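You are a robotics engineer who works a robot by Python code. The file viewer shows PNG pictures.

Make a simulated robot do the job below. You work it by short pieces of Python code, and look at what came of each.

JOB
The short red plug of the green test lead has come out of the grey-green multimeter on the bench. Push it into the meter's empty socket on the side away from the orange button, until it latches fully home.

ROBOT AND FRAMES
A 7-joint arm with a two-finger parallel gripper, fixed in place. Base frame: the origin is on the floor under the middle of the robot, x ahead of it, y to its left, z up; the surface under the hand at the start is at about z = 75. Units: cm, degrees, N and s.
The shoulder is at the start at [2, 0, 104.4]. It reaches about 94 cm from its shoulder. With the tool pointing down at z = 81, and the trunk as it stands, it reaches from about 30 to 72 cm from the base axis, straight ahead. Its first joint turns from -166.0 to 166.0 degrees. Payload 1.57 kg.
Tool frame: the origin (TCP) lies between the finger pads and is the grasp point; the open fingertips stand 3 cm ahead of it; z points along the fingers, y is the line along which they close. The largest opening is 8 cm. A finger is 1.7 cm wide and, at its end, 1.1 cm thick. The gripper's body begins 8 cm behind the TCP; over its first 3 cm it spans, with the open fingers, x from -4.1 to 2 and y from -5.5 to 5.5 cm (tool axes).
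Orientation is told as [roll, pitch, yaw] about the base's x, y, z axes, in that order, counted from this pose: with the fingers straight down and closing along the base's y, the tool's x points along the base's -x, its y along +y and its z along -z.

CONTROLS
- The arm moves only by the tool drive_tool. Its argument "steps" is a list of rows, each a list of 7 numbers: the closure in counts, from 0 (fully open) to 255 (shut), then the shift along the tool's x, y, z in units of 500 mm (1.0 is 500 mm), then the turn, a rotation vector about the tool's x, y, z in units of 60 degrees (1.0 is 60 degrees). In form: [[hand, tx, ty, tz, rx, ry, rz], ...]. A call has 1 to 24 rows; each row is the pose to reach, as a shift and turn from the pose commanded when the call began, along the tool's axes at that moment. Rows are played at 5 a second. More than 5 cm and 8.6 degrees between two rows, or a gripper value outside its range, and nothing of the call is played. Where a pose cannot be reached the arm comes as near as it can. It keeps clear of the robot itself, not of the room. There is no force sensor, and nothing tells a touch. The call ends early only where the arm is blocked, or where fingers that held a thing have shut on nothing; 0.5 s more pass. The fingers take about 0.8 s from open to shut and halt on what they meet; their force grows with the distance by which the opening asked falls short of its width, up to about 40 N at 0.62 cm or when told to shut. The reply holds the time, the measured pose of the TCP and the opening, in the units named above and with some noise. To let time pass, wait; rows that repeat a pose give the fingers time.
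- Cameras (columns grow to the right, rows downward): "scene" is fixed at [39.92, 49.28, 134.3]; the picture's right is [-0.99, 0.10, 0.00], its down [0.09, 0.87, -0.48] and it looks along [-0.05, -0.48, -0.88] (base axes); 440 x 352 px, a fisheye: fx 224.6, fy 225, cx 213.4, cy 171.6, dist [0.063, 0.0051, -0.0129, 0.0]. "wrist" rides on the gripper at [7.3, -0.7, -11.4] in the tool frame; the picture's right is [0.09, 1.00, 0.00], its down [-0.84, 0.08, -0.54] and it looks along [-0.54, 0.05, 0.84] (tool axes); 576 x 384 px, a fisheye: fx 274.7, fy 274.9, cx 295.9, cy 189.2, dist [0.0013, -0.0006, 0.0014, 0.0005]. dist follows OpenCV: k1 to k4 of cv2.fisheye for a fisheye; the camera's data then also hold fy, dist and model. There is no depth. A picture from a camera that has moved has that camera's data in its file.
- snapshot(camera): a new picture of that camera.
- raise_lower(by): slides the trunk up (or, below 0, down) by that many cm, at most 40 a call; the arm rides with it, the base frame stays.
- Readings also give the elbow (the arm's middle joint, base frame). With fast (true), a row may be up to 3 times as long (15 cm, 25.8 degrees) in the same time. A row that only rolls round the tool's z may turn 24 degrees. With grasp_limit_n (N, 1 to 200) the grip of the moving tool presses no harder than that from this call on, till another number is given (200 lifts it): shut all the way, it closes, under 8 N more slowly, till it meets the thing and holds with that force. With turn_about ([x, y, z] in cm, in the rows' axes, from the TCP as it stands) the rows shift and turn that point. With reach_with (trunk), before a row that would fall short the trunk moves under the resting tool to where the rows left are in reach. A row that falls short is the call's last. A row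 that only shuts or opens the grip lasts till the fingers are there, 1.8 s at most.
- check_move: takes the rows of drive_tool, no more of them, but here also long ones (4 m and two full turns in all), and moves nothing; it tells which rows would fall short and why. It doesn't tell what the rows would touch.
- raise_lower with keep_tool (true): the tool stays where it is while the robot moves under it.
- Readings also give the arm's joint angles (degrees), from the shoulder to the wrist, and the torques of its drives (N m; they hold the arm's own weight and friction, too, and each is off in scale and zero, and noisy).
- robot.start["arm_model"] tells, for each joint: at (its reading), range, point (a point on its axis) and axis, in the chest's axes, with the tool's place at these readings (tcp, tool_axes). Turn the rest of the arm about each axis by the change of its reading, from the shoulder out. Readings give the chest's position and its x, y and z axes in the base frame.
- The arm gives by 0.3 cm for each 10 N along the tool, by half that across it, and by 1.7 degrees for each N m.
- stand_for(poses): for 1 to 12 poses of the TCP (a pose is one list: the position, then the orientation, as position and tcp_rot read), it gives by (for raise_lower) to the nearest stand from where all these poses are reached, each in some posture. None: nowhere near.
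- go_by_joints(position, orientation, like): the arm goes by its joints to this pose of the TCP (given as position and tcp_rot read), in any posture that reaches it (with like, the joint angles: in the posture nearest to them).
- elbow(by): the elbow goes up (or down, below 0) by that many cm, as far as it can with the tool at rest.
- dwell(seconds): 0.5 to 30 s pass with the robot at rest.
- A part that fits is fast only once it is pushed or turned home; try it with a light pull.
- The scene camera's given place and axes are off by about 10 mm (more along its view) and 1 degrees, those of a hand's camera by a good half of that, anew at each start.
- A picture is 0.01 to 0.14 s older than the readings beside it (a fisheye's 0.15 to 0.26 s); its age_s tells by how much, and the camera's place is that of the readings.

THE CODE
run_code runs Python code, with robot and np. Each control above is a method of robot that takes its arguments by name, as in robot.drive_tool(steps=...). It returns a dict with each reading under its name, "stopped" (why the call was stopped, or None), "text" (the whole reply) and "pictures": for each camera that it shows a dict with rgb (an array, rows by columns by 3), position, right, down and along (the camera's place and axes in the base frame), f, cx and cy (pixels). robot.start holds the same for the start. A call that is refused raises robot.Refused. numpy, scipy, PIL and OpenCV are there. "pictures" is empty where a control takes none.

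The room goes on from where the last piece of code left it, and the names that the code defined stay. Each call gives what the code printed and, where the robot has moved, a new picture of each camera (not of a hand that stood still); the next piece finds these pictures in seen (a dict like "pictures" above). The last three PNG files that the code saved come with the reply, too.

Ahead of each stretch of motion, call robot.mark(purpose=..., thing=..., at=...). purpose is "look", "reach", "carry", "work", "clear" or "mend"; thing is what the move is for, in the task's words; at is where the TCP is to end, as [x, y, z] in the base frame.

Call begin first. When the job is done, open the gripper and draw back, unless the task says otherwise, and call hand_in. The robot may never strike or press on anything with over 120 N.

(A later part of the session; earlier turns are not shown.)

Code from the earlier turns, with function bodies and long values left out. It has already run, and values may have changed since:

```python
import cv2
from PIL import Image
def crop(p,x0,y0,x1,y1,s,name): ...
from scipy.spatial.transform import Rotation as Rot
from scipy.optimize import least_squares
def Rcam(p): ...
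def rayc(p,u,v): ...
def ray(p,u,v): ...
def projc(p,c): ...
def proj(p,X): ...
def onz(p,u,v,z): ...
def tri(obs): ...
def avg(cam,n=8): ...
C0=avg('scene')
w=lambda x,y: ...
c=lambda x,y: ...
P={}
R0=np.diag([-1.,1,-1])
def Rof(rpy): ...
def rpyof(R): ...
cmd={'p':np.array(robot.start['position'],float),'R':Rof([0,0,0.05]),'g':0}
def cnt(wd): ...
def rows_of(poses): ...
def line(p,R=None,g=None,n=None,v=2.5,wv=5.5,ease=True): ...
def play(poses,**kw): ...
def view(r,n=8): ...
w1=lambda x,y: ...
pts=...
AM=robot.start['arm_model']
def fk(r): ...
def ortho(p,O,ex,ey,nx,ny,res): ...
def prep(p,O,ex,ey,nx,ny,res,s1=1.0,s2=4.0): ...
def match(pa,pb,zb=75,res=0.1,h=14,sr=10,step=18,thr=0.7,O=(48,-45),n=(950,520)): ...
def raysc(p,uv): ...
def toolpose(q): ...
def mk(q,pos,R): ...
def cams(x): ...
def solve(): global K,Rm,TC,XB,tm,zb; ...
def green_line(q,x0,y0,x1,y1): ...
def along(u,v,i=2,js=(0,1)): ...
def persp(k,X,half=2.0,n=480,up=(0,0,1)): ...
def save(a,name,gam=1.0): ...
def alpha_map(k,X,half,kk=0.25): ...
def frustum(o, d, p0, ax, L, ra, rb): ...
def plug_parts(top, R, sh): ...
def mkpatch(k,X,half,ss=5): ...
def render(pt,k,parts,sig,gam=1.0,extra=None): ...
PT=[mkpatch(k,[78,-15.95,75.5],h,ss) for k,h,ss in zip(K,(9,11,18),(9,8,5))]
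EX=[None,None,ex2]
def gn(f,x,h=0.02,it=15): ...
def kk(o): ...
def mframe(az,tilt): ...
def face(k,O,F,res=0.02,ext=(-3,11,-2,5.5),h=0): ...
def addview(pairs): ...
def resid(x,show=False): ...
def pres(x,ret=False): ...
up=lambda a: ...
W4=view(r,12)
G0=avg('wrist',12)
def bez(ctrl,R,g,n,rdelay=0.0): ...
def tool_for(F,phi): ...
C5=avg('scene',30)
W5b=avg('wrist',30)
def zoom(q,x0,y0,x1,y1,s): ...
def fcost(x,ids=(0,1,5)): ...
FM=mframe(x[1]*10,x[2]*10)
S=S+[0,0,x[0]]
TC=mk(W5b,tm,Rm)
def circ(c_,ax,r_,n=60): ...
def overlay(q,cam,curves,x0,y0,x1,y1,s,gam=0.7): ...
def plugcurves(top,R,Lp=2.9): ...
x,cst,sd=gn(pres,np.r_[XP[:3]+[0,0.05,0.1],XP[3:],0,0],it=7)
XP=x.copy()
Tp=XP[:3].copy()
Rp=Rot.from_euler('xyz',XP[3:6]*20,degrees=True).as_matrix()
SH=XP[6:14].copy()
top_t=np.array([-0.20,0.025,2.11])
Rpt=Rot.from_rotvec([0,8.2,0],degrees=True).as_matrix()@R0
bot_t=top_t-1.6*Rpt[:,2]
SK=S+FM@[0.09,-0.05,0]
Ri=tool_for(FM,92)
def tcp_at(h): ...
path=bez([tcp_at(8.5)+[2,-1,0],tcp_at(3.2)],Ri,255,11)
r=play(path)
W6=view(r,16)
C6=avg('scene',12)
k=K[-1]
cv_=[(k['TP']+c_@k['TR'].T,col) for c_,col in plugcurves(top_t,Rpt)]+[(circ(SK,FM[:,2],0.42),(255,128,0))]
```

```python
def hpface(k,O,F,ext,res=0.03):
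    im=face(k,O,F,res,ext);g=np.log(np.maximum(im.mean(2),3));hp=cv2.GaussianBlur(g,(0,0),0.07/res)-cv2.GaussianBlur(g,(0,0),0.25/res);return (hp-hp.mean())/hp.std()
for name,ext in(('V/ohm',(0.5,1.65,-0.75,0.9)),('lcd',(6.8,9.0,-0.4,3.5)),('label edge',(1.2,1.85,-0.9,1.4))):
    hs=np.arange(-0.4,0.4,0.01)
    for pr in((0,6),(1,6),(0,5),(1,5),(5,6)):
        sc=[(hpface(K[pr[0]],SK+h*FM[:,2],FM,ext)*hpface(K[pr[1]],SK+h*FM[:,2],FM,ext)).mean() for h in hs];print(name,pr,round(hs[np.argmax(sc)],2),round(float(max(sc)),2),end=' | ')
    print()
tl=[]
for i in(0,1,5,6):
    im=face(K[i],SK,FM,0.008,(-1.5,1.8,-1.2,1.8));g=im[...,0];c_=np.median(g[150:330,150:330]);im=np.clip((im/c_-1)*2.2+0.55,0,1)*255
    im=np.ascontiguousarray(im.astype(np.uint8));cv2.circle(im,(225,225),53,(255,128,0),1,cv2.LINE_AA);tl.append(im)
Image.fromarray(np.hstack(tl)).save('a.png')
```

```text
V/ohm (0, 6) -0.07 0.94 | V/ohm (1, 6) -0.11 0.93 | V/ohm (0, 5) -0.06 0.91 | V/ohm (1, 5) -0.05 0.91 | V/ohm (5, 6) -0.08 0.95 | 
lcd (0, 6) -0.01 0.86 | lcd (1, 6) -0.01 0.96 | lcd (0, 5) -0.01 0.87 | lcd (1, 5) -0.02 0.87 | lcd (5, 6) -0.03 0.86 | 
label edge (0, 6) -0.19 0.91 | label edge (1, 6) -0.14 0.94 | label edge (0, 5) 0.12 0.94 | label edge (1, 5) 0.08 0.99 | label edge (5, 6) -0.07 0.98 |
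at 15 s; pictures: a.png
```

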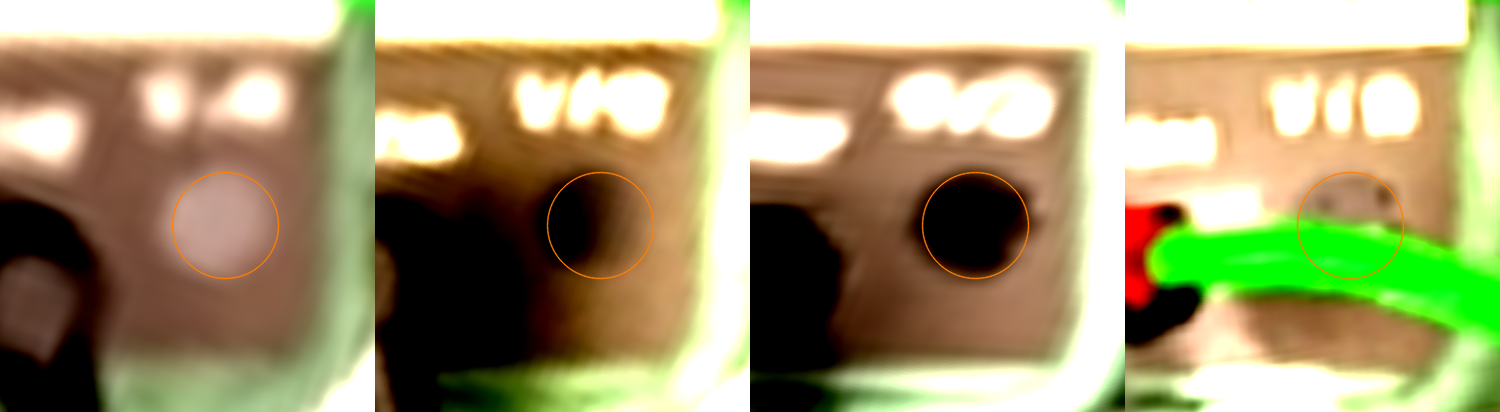

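```python
SK=SK+FM@[0.015,0.05,-0.02]
def state():
    k=K[-1];b=(k['TP']+k['TR']@bot_t-SK)@FM;ax=(k['TR']@Rpt[:,2])@FM;print('head bottom',b,'axis',ax,'pin tip',b-1.35*ax);return b
def metershift(i,j=6):
    for name,ext in(('V/ohm',(0.55,1.3,-0.7,0.8)),('lcd',(6.8,9.0,-0.4,3.5))):
        A=hpface(K[j],SK-0.05*FM[:,2],FM,ext,0.02);B=hpface(K[i],SK-0.05*FM[:,2],FM,(ext[0]-.4,ext[1]+.4,ext[2]-.4,ext[3]+.4),0.02)
        m=cv2.matchTemplate(B,A,cv2.TM_CCOEFF_NORMED);y,x=np.unravel_index(m.argmax(),m.shape);print(name,'shift up,left',round((20-y)*0.02,2),round((20-x)*0.02,2),round(float(m.max()),2))
def locate(q,refs=(6,1)):
    p,R=toolpose(q);e0=XB[12+36:18+36]
    def cam(e):
        R2=Rot.from_rotvec(e[3:],degrees=True).as_matrix()@R;o=mk(q,p+e[:3]+R@tm,R2@Rm);o['TR']=R2;o['TP']=o['position']-R2@tm;return o
    k0=cam(e0);X=[];U=[];nb=np.array([XB[10],XB[11],1.]);Ob=np.array([65,0,zb])
    for j in refs:
        m=match(K[j],k0,zb,sr=6,step=14);d=raysc(K[j],m[:,:2])@Rcam(K[j]).T;X.append(K[j]['position']+d*(((Ob-K[j]['position'])@nb)/(d@nb))[:,None]);U.append(m[:,2:])
    X=np.vstack(X);U=np.vstack(U)
    s=least_squares(lambda e:np.r_[(proj(cam(e),X)-U).ravel()/0.2,(e-e0)/0.3],e0,loss='soft_l1');k=cam(s.x);K.append(k)
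    print('located',len(X),np.median(np.abs(s.fun))*0.2,s.x,k['TP']-k['cp']);return k
def showplug(name='a.png'):
    k=K[-1];cv_=[(k['TP']+c_@k['TR'].T,col) for c_,col in plugcurves(top_t,Rpt)]+[(circ(SK,FM[:,2],0.42),(255,128,0))]
    Image.fromarray(np.hstack([overlay(k,k,c_,252,105,332,195,9) for c_ in ([],cv_)])).save(name)
b=state()
r=play(line(cmd['p']+FM@(np.array([0,0,1.7])-b),n=4))
W7=view(r,16);locate(W7);b=state();metershift(7);showplug()
```

```text
head bottom [0.01  0.129 3.283] axis [ 0.006 -0.001  1.   ] pin tip [0.002 0.13  1.933]
time_s: 15.8
position: [54.5, 10.33, 83.25]
tcp_rot: [-19.0, -7.2, 120.6]
gripper_width: 0.87
joint angles: [22.7, 43.2, 36.0, 107.6, -23.4, 22.6, -96.5]
joint torques: [-0.56, -17.57, 3.41, -4.09, 0.01, -0.2, 0.03]
elbow: [27.48, -8.54, 128.66]
joints allow a turn about the tool's z of: [340.0, -110.0]
trunk travel left (down, up): [-5.9, 5.6]
chest position: [-0.09, -0.02, 104.38]
chest axes: [[1.0, 0.0, 0.0], [0.0, 1.0, 0.0], [0.0, 0.0, 1.0]]
cmd [54.564 10.203 83.254] [-19.289  -7.089 120.702] stopped None
located 680 0.04586241323011109 [-0.093 -0.123  0.124 -0.115 -0.003  0.134] [-0.075  0.081  0.169]
head bottom [-0.025 -0.074  1.808] axis [0.007 0.    1.   ] pin tip [-0.035 -0.074  0.458]
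V/ohm shift up,left -0.02 0.0 0.94
lcd shift up,left 0.0 0.0 0.98
at 16 s; pictures: scene, wrist, a.png
```

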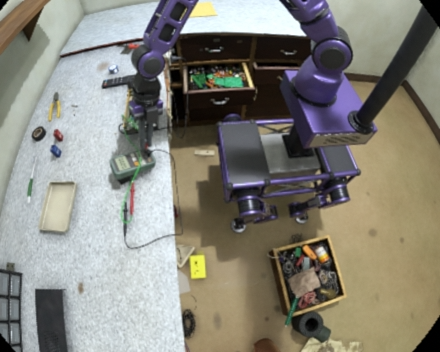

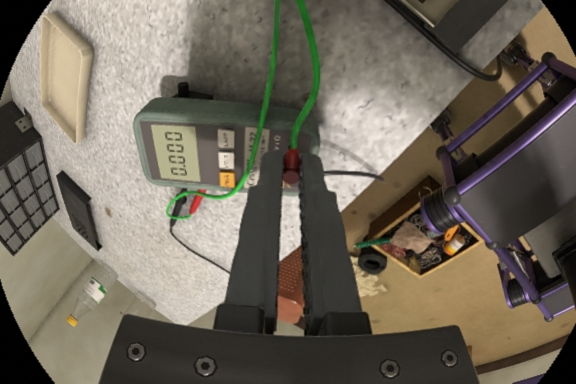

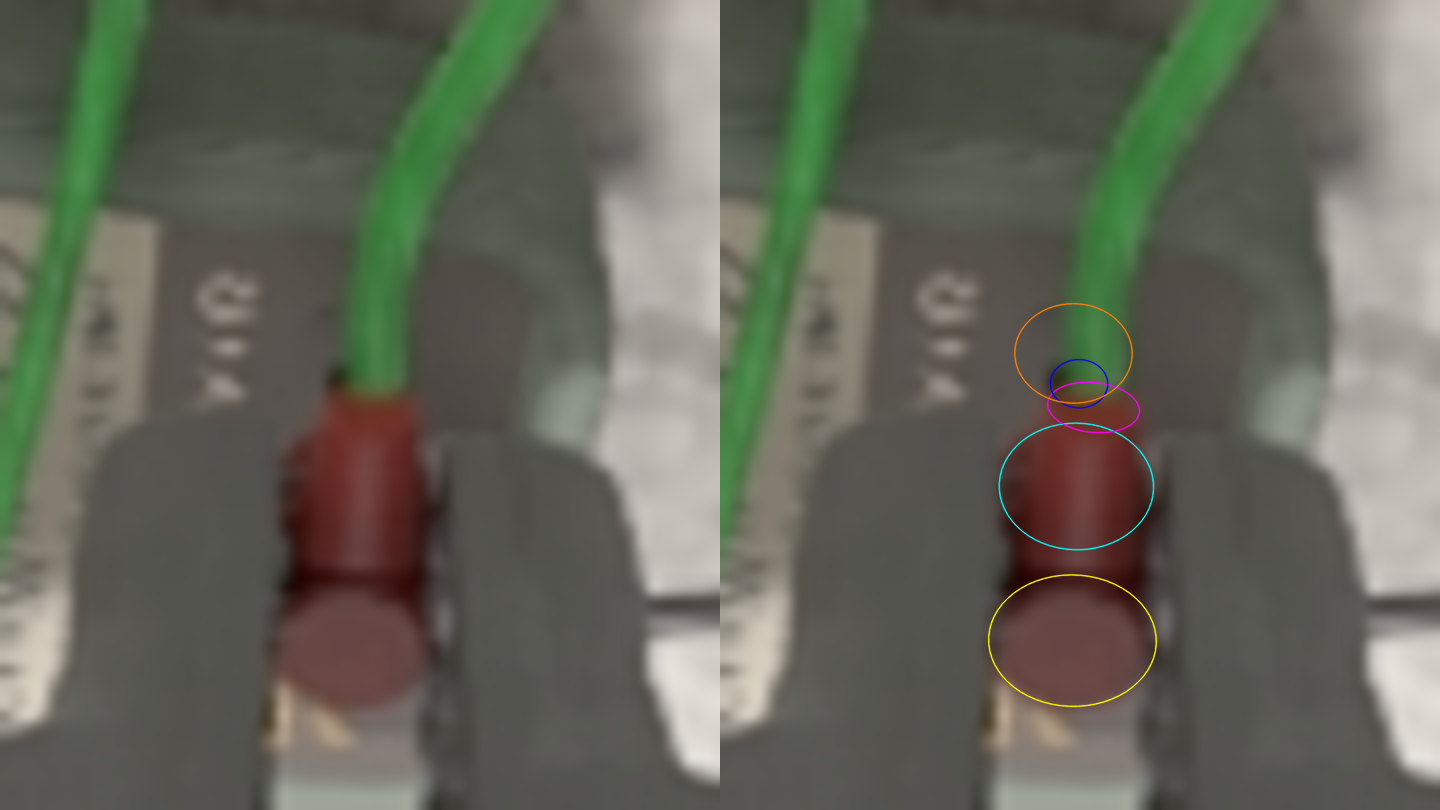

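```python
def jac(r,pt):
    q=np.array(r['joint angles'])-AM['at'];R=np.eye(3);t=np.zeros(3);J=[]
    for i in range(7):
        a=np.array(AM['axis'][i]);a=a/np.linalg.norm(a);c_=np.array(AM['point'][i]);aw=R@a;cw=R@c_+t+r['chest position']
        J.append(np.cross(aw,pt-cw)/100);Ri=Rot.from_rotvec(a*np.radians(q[i])).as_matrix();t=t+R@(c_-Ri@c_);R=R@Ri
    return np.array(J)
r_free=r
def force(r):
    d=np.array(r['joint torques'])-r_free['joint torques'];wt=1/np.array([.5,.7,.3,.3,.1,.1,.1])
    F=np.linalg.lstsq(jac(r,SK+FM[:,2])*wt[:,None],d*wt,rcond=None)[0];print('force by the hand (up-face,left,normal)',F@FM)
robot.mark(purpose='work',thing='push the short red plug into the empty socket',at=[round(float(v),1) for v in tcp_at(0)])
p0=cmd['p']+FM@[0.03,0.08,0]
r=play([(p0-FM[:,2]*d,cmd['R'],255) for d in (0.15,0.4,0.7,1.0,1.25)])
force(r);W8=view(r,16);locate(W8);b=state();metershift(8);showplug()
```

```text
time_s: 17.0
position: [54.87, 10.67, 82.07]
tcp_rot: [-19.0, -7.2, 120.5]
gripper_width: 0.87
joint angles: [21.3, 44.9, 34.7, 106.7, -24.1, 21.6, -95.9]
joint torques: [-0.85, -18.42, 3.51, -3.9, -0.03, -0.3, 0.04]
elbow: [28.32, -8.22, 127.87]
joints allow a turn about the tool's z of: [340.0, -110.0]
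trunk travel left (down, up): [-5.9, 5.6]
chest position: [-0.09, -0.02, 104.38]
chest axes: [[1.0, 0.0, -0.0001], [0.0, 1.0, 0.0], [0.0001, 0.0, 1.0]]
cmd [54.922 10.468 82.083] [-19.289  -7.089 120.702] stopped None
force by the hand (up-face,left,normal) [0.217 0.161 0.236]
located 608 0.05012056180005686 [-0.085 -0.211  0.039 -0.061  0.08   0.064] [-0.025  0.052  0.076]
head bottom [ 0.005 -0.043  0.46 ] axis [0.007 0.    1.   ] pin tip [-0.005 -0.043 -0.89 ]
V/ohm shift up,left -0.24 0.36 0.51
lcd shift up,left 0.0 0.02 0.97
at 17 s; pictures: scene, wrist, a.png
```

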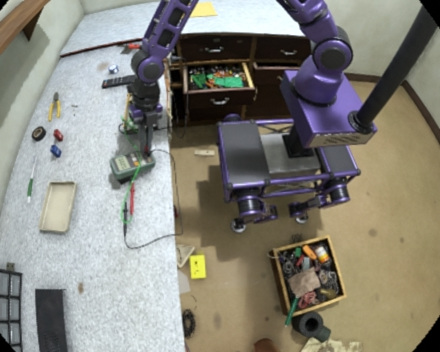

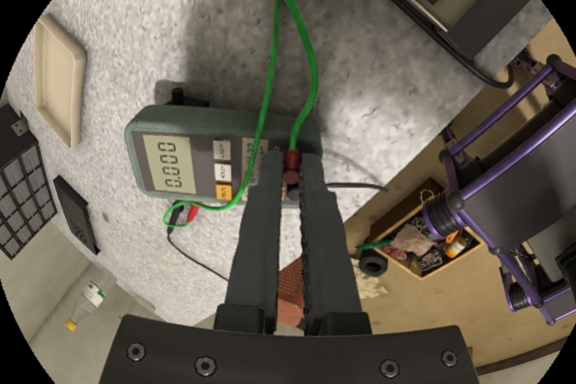

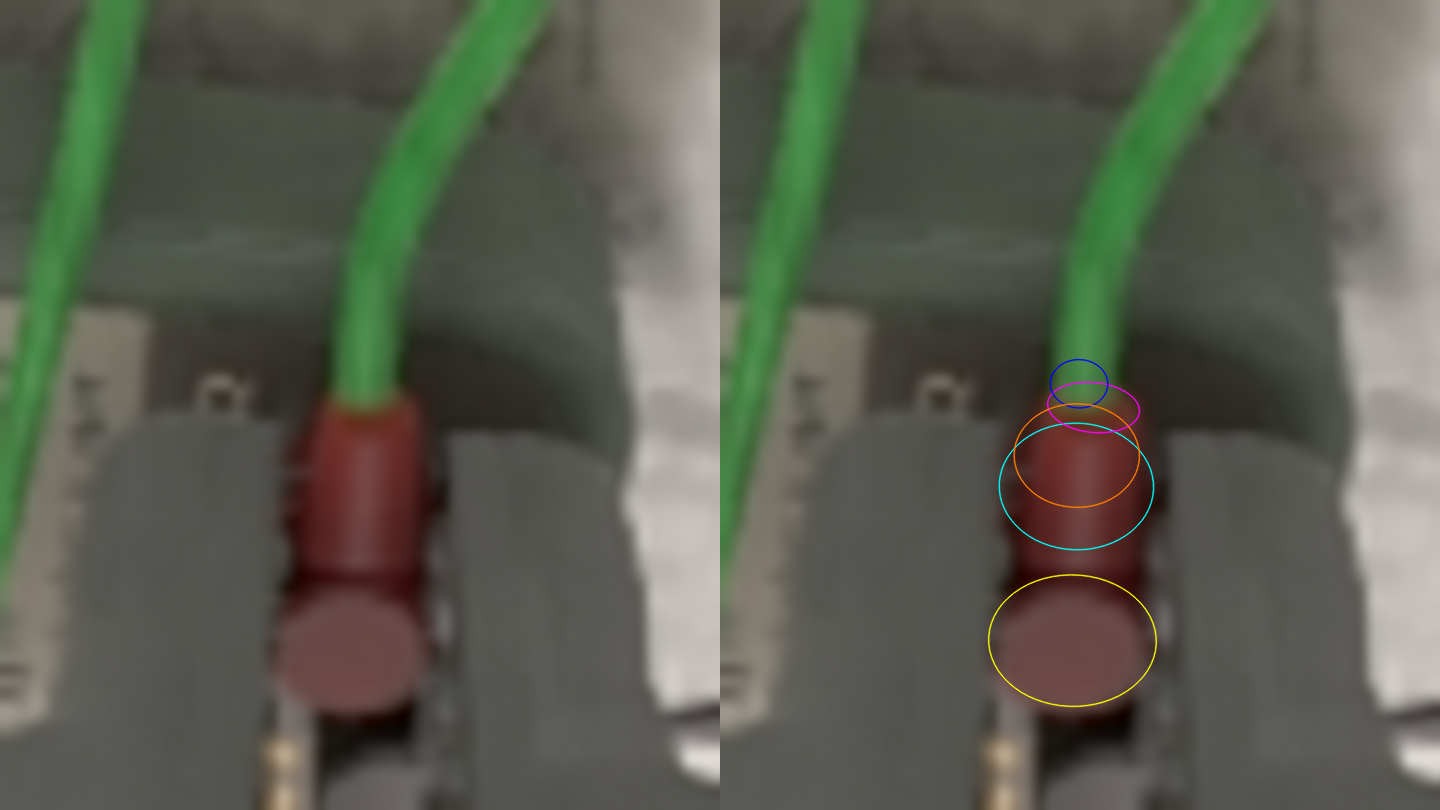

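```python
p0=cmd['p'].copy()
r=play([(p0-FM[:,2]*d,cmd['R'],255) for d in (0.2,0.4,0.6,0.8,0.95)])
force(r);W9=view(r,16);locate(W9);b=state();metershift(9);showplug()
```

```text
time_s: 18.2
position: [54.9, 10.64, 81.72]
tcp_rot: [-19.4, -7.2, 120.9]
gripper_width: 0.87
joint angles: [21.3, 45.5, 34.6, 106.5, -24.4, 20.9, -96.2]
joint torques: [-0.32, -13.43, 1.49, -3.84, -0.33, -0.83, 0.0]
elbow: [28.44, -8.43, 127.8]
joints allow a turn about the tool's z of: [340.0, -110.0]
trunk travel left (down, up): [-5.9, 5.6]
chest position: [-0.1, 0.02, 104.45]
chest axes: [[1.0, 0.0, 0.0011], [0.0, 1.0, 0.0003], [-0.0011, -0.0003, 1.0]]
cmd [55.202 10.605 81.186] [-19.289  -7.089 120.702] stopped None
force by the hand (up-face,left,normal) [  2.013  -1.511 -14.066]
located 103 0.048007786057581825 [ 0.141 -0.201 -0.11  -0.125  0.265  0.057] [-0.162  0.034  0.513]
head bottom [ 0.036  0.009 -0.034] axis [ 0.004 -0.002  1.   ] pin tip [ 0.032  0.012 -1.384]
V/ohm shift up,left -0.16 0.04 0.54
lcd shift up,left 0.06 0.0 0.97
at 18 s; pictures: scene, wrist, a.png
```

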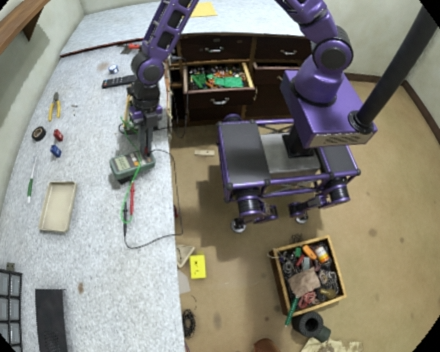

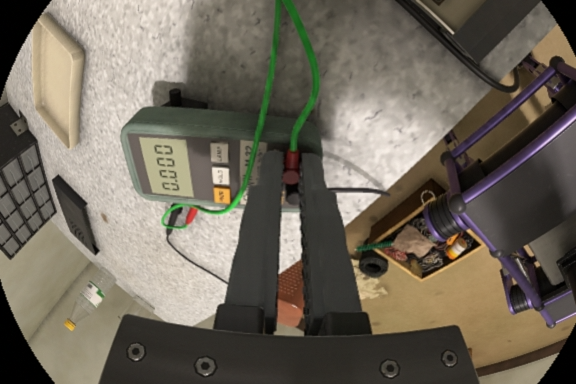

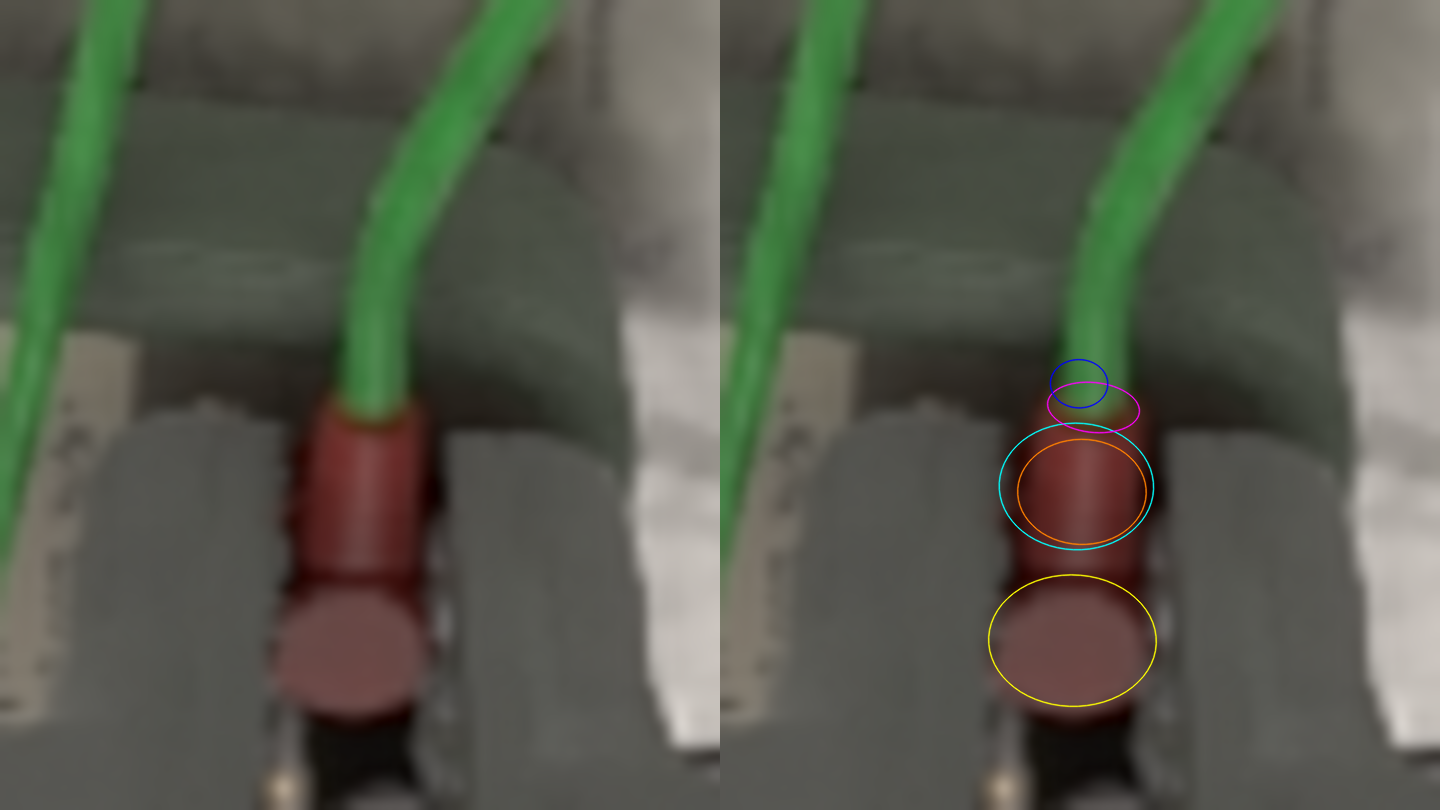

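```python
tl=[]
for h in (1.45,1.55,1.65):
    row=[]
    for i in(0,1,5,8,9):
        im=face(K[i],SK+h*FM[:,2],FM,0.011,(-1.6,1.0,-0.8,2.5));im=255*np.clip(im/(170 if i!=1 else 90),0,1)**0.8
        im=np.ascontiguousarray(im.astype(np.uint8))
        for (a_,l_) in((0,0),(-0.44,1.57)): cv2.circle(im,(int((2.5-l_)/0.011),int((1.0-a_)/0.011)),46,(255,255,0),1,cv2.LINE_AA)
        row.append(im)
    tl.append(np.hstack(row))
Image.fromarray(np.vstack(tl)).save('a.png')
```

```text
at 18 s; pictures: a.png
```

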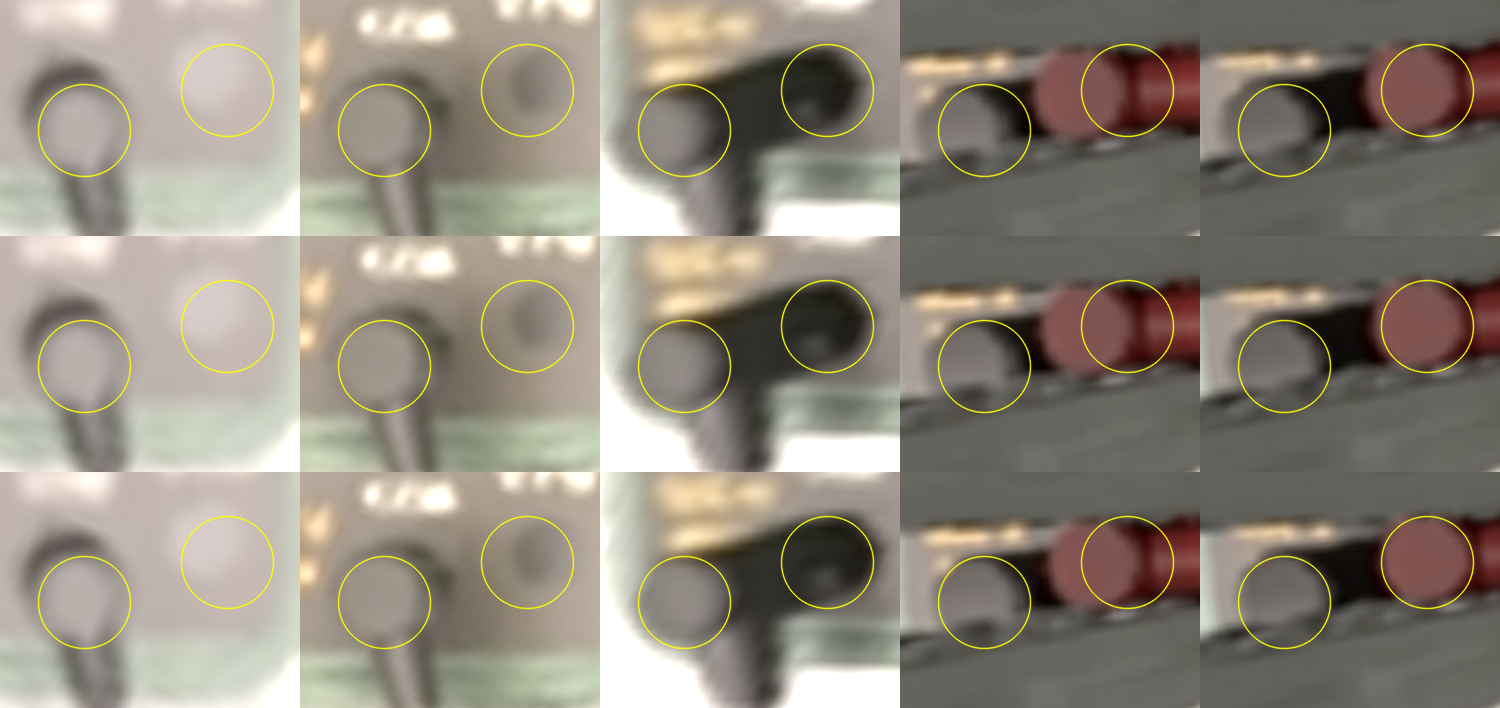

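```python
p0=cmd['p'].copy()
r=play([(p0-FM[:,2]*d,cmd['R'],255) for d in (0.2,0.38)])
force(r);W10=view(r,16);locate(W10,(8,9));b=state();metershift(10)
def tops(ids,name='b.png'):
    row=[]
    for i in ids:
        im=face(K[i],SK+1.63*FM[:,2],FM,0.007,(-1.4,1.0,-1.8,2.5));im=np.ascontiguousarray((255*np.clip(im/170,0,1)**0.8).astype(np.uint8))
        for (a_,l_) in((0,0),(-0.44,1.57)): cv2.circle(im,(int((2.5-l_)/0.007),int((1.0-a_)/0.007)),72,(255,255,0),1,cv2.LINE_AA)
        row.append(im)
    Image.fromarray(np.vstack(row)).save(name)
tops((9,10))
```

```text
time_s: 18.8
position: [54.93, 10.64, 81.71]
tcp_rot: [-19.6, -7.2, 120.9]
gripper_width: 0.87
joint angles: [21.3, 45.7, 34.6, 106.4, -24.5, 21.0, -96.2]
joint torques: [-0.7, -9.84, 1.0, -3.25, -0.44, -1.31, 0.03]
elbow: [29.08, -8.14, 127.65]
joints allow a turn about the tool's z of: [340.0, -110.0]
trunk travel left (down, up): [-5.9, 5.6]
chest position: [-0.1, -0.03, 104.41]
chest axes: [[1.0, 0.0, 0.0019], [0.0, 1.0, 0.0005], [-0.0019, -0.0005, 1.0]]
cmd [55.314 10.66  80.827] [-19.289  -7.089 120.702] stopped None
force by the hand (up-face,left,normal) [  3.707  -0.993 -24.587]
located 234 0.046243071956752146 [ 0.093 -0.224 -0.126 -0.03   0.082  0.089] [-0.268 -0.029  0.846]
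head bottom [ 0.045  0.001 -0.06 ] axis [-0.001 -0.002  1.   ] pin tip [ 0.047  0.004 -1.41 ]
V/ohm shift up,left -0.14 0.0 0.53
lcd shift up,left 0.06 -0.02 0.98
at 19 s; pictures: scene, wrist, b.png
```

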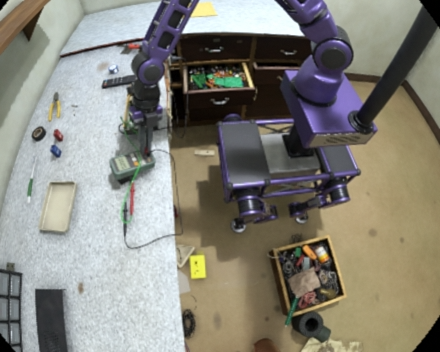

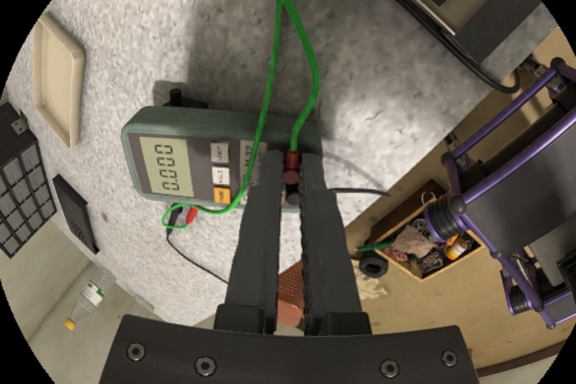

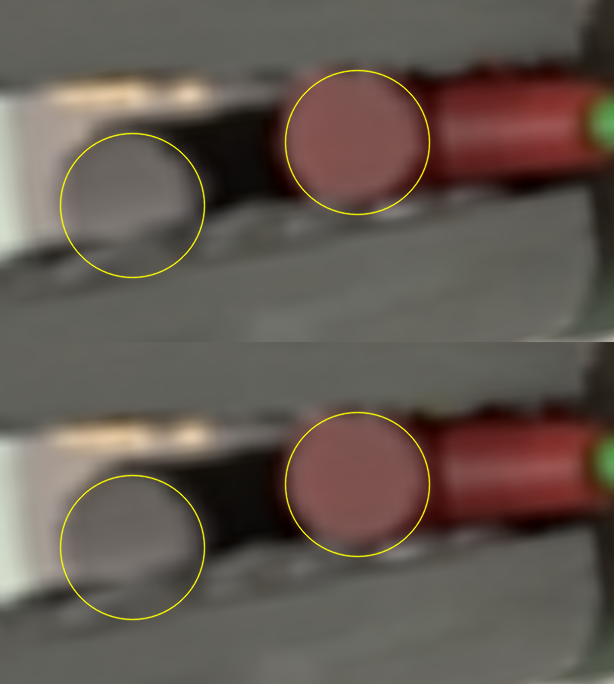

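```python
robot.mark(purpose='work',thing='light pull on the short red plug to check that it has latched',at=[round(float(v),1) for v in tcp_at(0.3)])
p0=cmd['p'].copy()
r=play([(p0+FM[:,2]*d,cmd['R'],255) for d in (0.35,0.7,1.0,1.25)])
force(r);W11=view(r,16);locate(W11,(8,9));b=state();metershift(11);tops((10,11))
```

```text
time_s: 19.9
position: [54.91, 10.72, 81.83]
tcp_rot: [-19.1, -6.9, 120.6]
gripper_width: 0.87
joint angles: [21.0, 44.9, 34.4, 106.9, -24.4, 21.0, -95.6]
joint torques: [-0.84, -19.01, 3.58, -4.06, 0.08, -0.31, 0.05]
elbow: [28.3, -8.12, 127.76]
joints allow a turn about the tool's z of: [340.0, -110.0]
trunk travel left (down, up): [-5.9, 5.6]
chest position: [-0.04, -0.02, 104.41]
chest axes: [[1.0, 0.0, 0.0], [0.0, 1.0, -0.0001], [0.0, 0.0001, 1.0]]
cmd [54.946 10.48  82.007] [-19.289  -7.089 120.702] stopped None
force by the hand (up-face,left,normal) [0.243 0.214 1.616]
located 166 0.055630286951575174 [ 0.146 -0.153 -0.31   0.035 -0.102  0.093] [ 0.086  0.164 -0.288]
head bottom [ 0.047  0.003 -0.014] axis [0.001 0.002 1.   ] pin tip [ 0.045 -0.    -1.364]
V/ohm shift up,left -0.14 0.04 0.53
lcd shift up,left 0.08 -0.04 0.98
at 20 s; pictures: scene, wrist, b.png
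```

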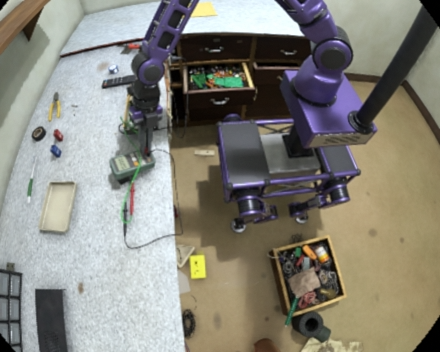

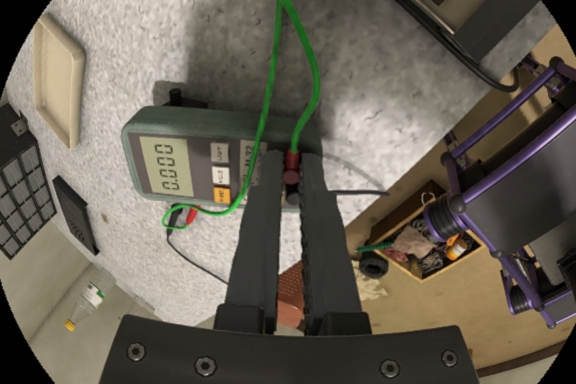

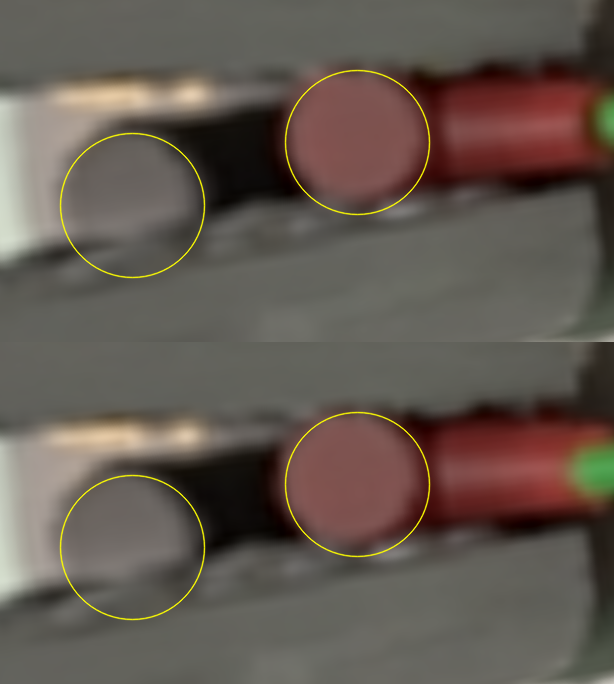

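```python
p0=cmd['p'].copy()
r=play([(p0+FM[:,2]*d,cmd['R'],255) for d in (0.13,0.25)])
force(r);W12=view(r,16);locate(W12,(8,9));b=state();metershift(12);tops((10,11,12))
def pxshift(qa,qb,box):
    x0,y0,x1,y1=box;A=zoom(qa,x0,y0,x1,y1,10).mean(2);B=zoom(qb,x0-5,y0-5,x1+5,y1+5,10).mean(2)
    m=cv2.matchTemplate(B,A,cv2.TM_CCOEFF_NORMED);y,x=np.unravel_index(m.argmax(),m.shape);return (x-50)/10,(y-50)/10,round(float(m.max()),2)
for nm,bx in(('lcd',(135,132,200,200)),('buttons',(207,138,235,205)),('plugs',(284,168,301,205)),('bench',(340,60,420,140))):
    print(nm,pxshift(W10,W11,bx),pxshift(W10,W12,bx))
```

```text
time_s: 20.6
position: [54.87, 10.66, 82.16]
tcp_rot: [-19.1, -6.9, 120.6]
gripper_width: 0.87
joint angles: [21.4, 44.5, 34.7, 107.0, -24.3, 21.3, -95.8]
joint torques: [-0.58, -18.94, 4.04, -4.08, 0.08, -0.34, 0.03]
elbow: [28.24, -8.2, 128.14]
joints allow a turn about the tool's z of: [340.0, -110.0]
trunk travel left (down, up): [-5.9, 5.6]
chest position: [-0.03, -0.02, 104.42]
chest axes: [[1.0, 0.0, -0.0001], [0.0, 1.0, -0.0001], [0.0001, 0.0001, 1.0]]
cmd [54.872 10.444 82.244] [-19.289  -7.089 120.702] stopped None
force by the hand (up-face,left,normal) [0.388 0.52  2.262]
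located 148 0.053998771152336644 [-0.009  0.033 -0.259 -0.096  0.045  0.102] [ 0.062  0.109 -0.239]
head bottom [ 0.014 -0.042  0.296] axis [0.003 0.004 1.   ] pin tip [ 0.01  -0.047 -1.054]
V/ohm shift up,left -0.22 0.2 0.55
lcd shift up,left 0.2 0.14 0.96
lcd (np.float64(0.0), np.float64(-0.2), 0.99) (np.float64(0.0), np.float64(-0.3), 0.99)
buttons (np.float64(0.0), np.float64(-0.1), 0.99) (np.float64(0.0), np.float64(-0.2), 0.99)
plugs (np.float64(-0.1), np.float64(-0.1), 1.0) (np.float64(-0.1), np.float64(-0.1), 1.0)
bench (np.float64(-0.5), np.float64(-0.5), 1.0) (np.float64(-2.6), np.float64(-1.9), 0.99)
at 21 s; pictures: scene, wrist, b.png
```

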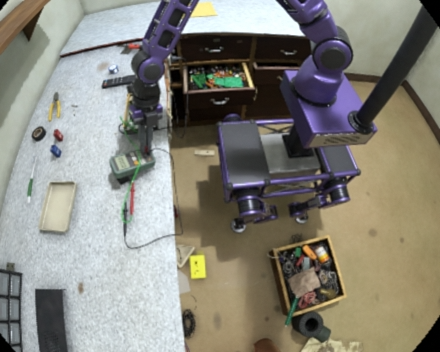

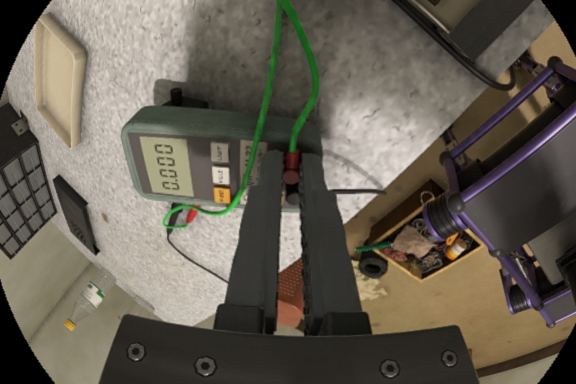

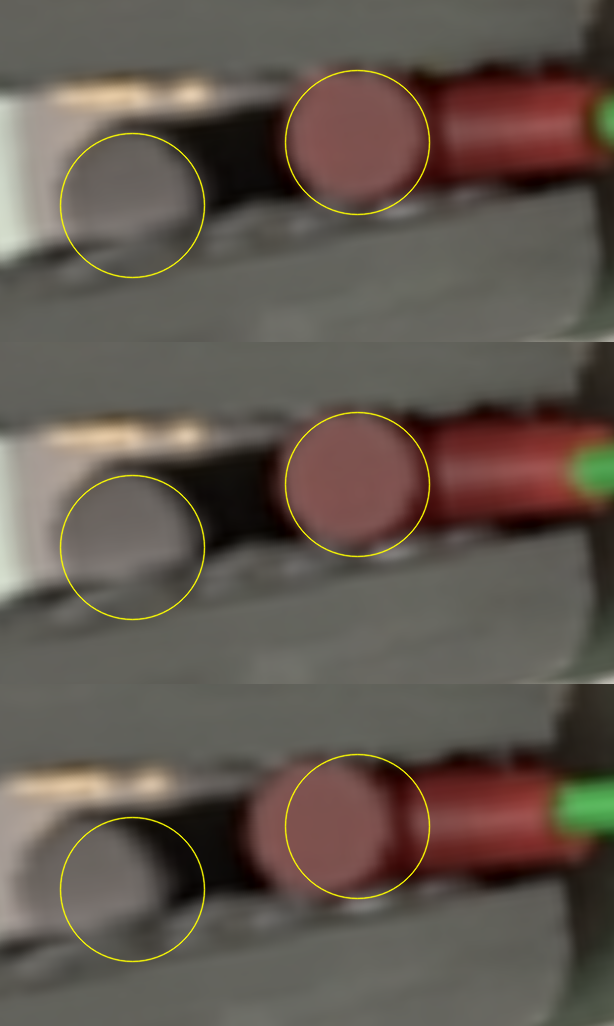

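```python
robot.mark(purpose='work',thing='ease the light pull off the short red plug',at=[round(float(v),1) for v in tcp_at(0)])
p0=cmd['p'].copy()
r=play([(p0-FM[:,2]*d,cmd['R'],255) for d in (0.25,0.5,0.68)]);force(r)
p0=cmd['p'].copy();pe=p0+FM[:,2]*7+[0,0,7]
robot.mark(purpose='clear',thing='short red plug, latched in the multimeter',at=[round(float(v),1) for v in pe])
path=[(p0,cmd['R'],cnt(1.7))]+[(p0+FM[:,2]*d+[0,0,z],cmd['R'],cnt(w_)) for d,z,w_ in((0.5,0,1.7),(1.5,0,1.7),(3,0.2,1.7),(4.3,1.2,3),(5.4,2.8,4.7),(6.2,4.6,6.4),(6.8,6.1,8),(7,7,8))]
r=play(path)
W13=view(r,16);locate(W13,(1,5,6));metershift(13);C13=avg('scene',10)
u,v=proj(K[-1],SK).astype(int);save(zoom(W13,u-110,v-70,u+50,v+70,7),'a.png',0.75)
save(np.hstack([zoom(C0,20,30,200,260,4),zoom(C13,20,30,200,260,4)]),'c.png');tops((13,))
```

```text
time_s: 21.6
position: [55.03, 10.74, 81.75]
tcp_rot: [-19.6, -7.0, 120.7]
gripper_width: 0.87
joint angles: [21.2, 45.4, 34.5, 106.6, -24.6, 20.7, -95.9]
joint torques: [-0.04, -17.48, 2.76, -4.02, -0.05, 0.01, 0.03]
elbow: [28.48, -8.13, 127.68]
joints allow a turn about the tool's z of: [340.0, -110.0]
trunk travel left (down, up): [-5.9, 5.6]
chest position: [-0.04, -0.03, 104.43]
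chest axes: [[1.0, 0.0, 0.0001], [0.0, 1.0, 0.0], [-0.0001, 0.0, 1.0]]
cmd [55.072 10.542 81.601] [-19.289  -7.089 120.702] stopped None
force by the hand (up-face,left,normal) [-0.844 -0.859  0.269]
time_s: 24.1
position: [52.85, 9.72, 95.08]
tcp_rot: [-19.3, -7.0, 120.7]
gripper_width: 8.0
joint angles: [33.9, 30.6, 48.9, 108.2, -15.3, 35.6, -100.5]
joint torques: [-0.48, -14.64, 3.31, -4.98, 0.06, -0.02, -0.02]
elbow: [20.56, -9.07, 134.07]
joints allow a turn about the tool's z of: [320.0, -110.0]
trunk travel left (down, up): [-5.9, 5.6]
chest position: [-0.04, -0.03, 104.42]
chest axes: [[1.0, 0.0, -0.0001], [0.0, 1.0, -0.0001], [0.0001, 0.0001, 1.0]]
cmd [53.011  9.531 95.214] [-19.289  -7.089 120.702] stopped None
located 401 0.05154297849028211 [ 0.029 -0.196 -0.147 -0.126  0.124  0.004] [-0.024  0.059 -0.125]
V/ohm shift up,left 0.16 -0.16 0.88
lcd shift up,left 0.18 -0.14 0.95
at 24 s; pictures: scene, wrist, a.png, c.png, b.png
```

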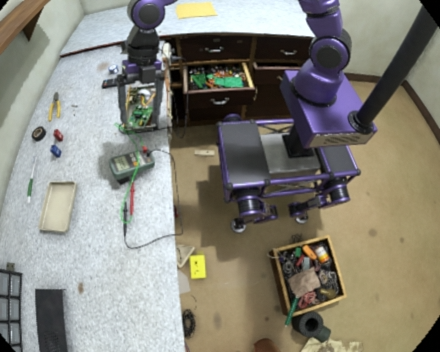

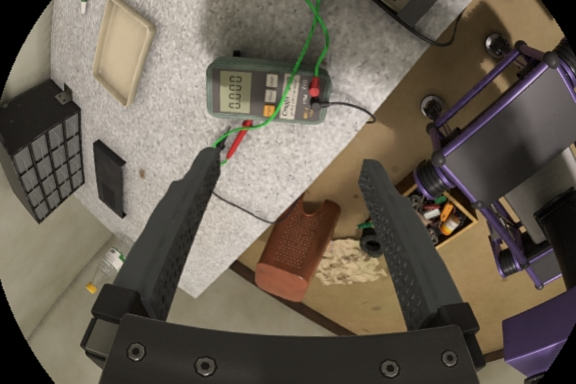

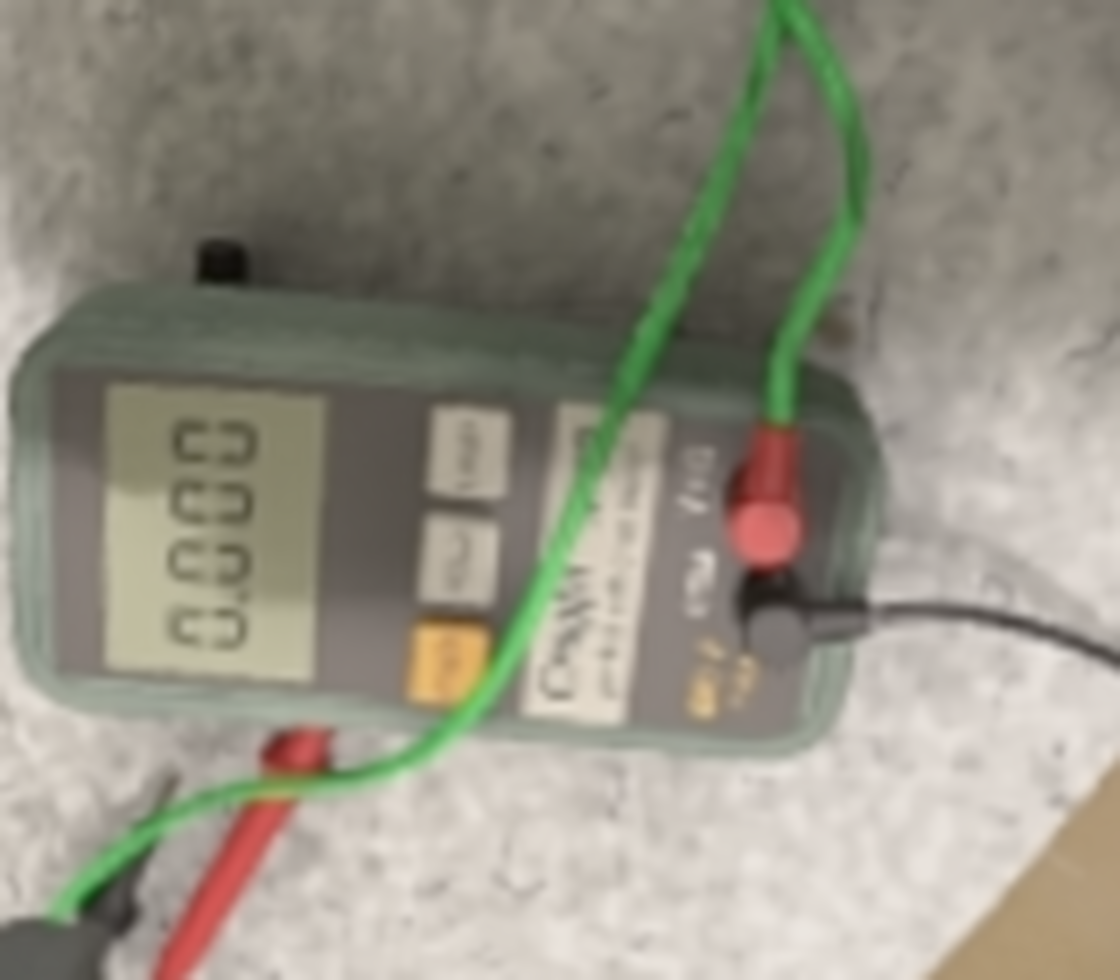

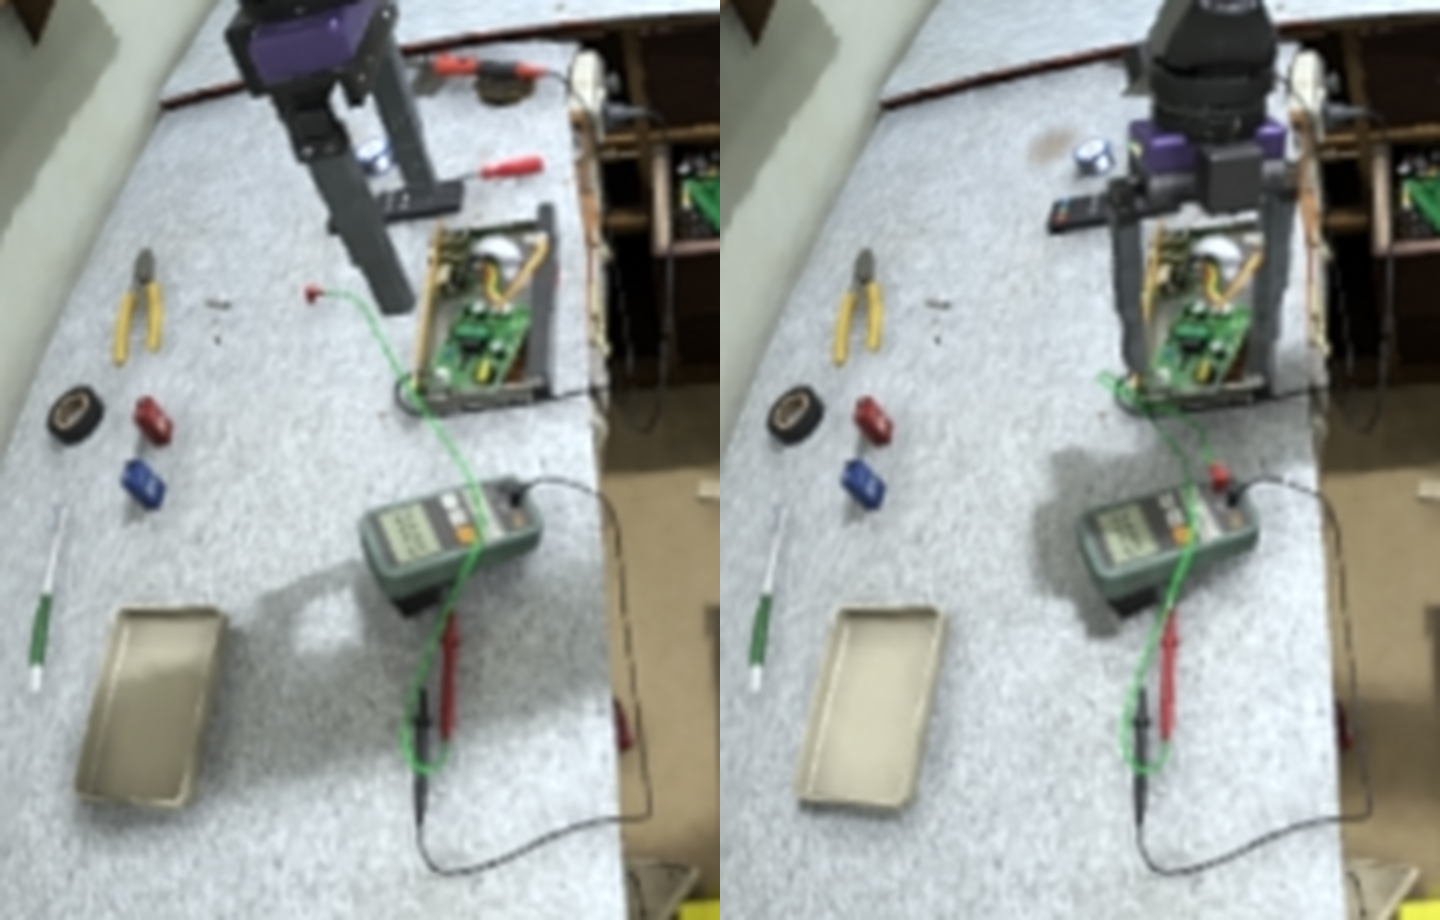

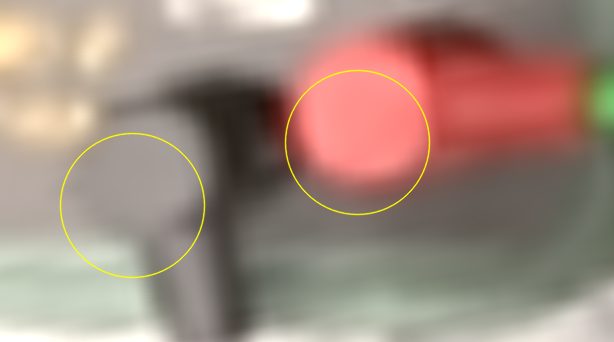

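Request:
hand_in()

```text
Handed in.
```

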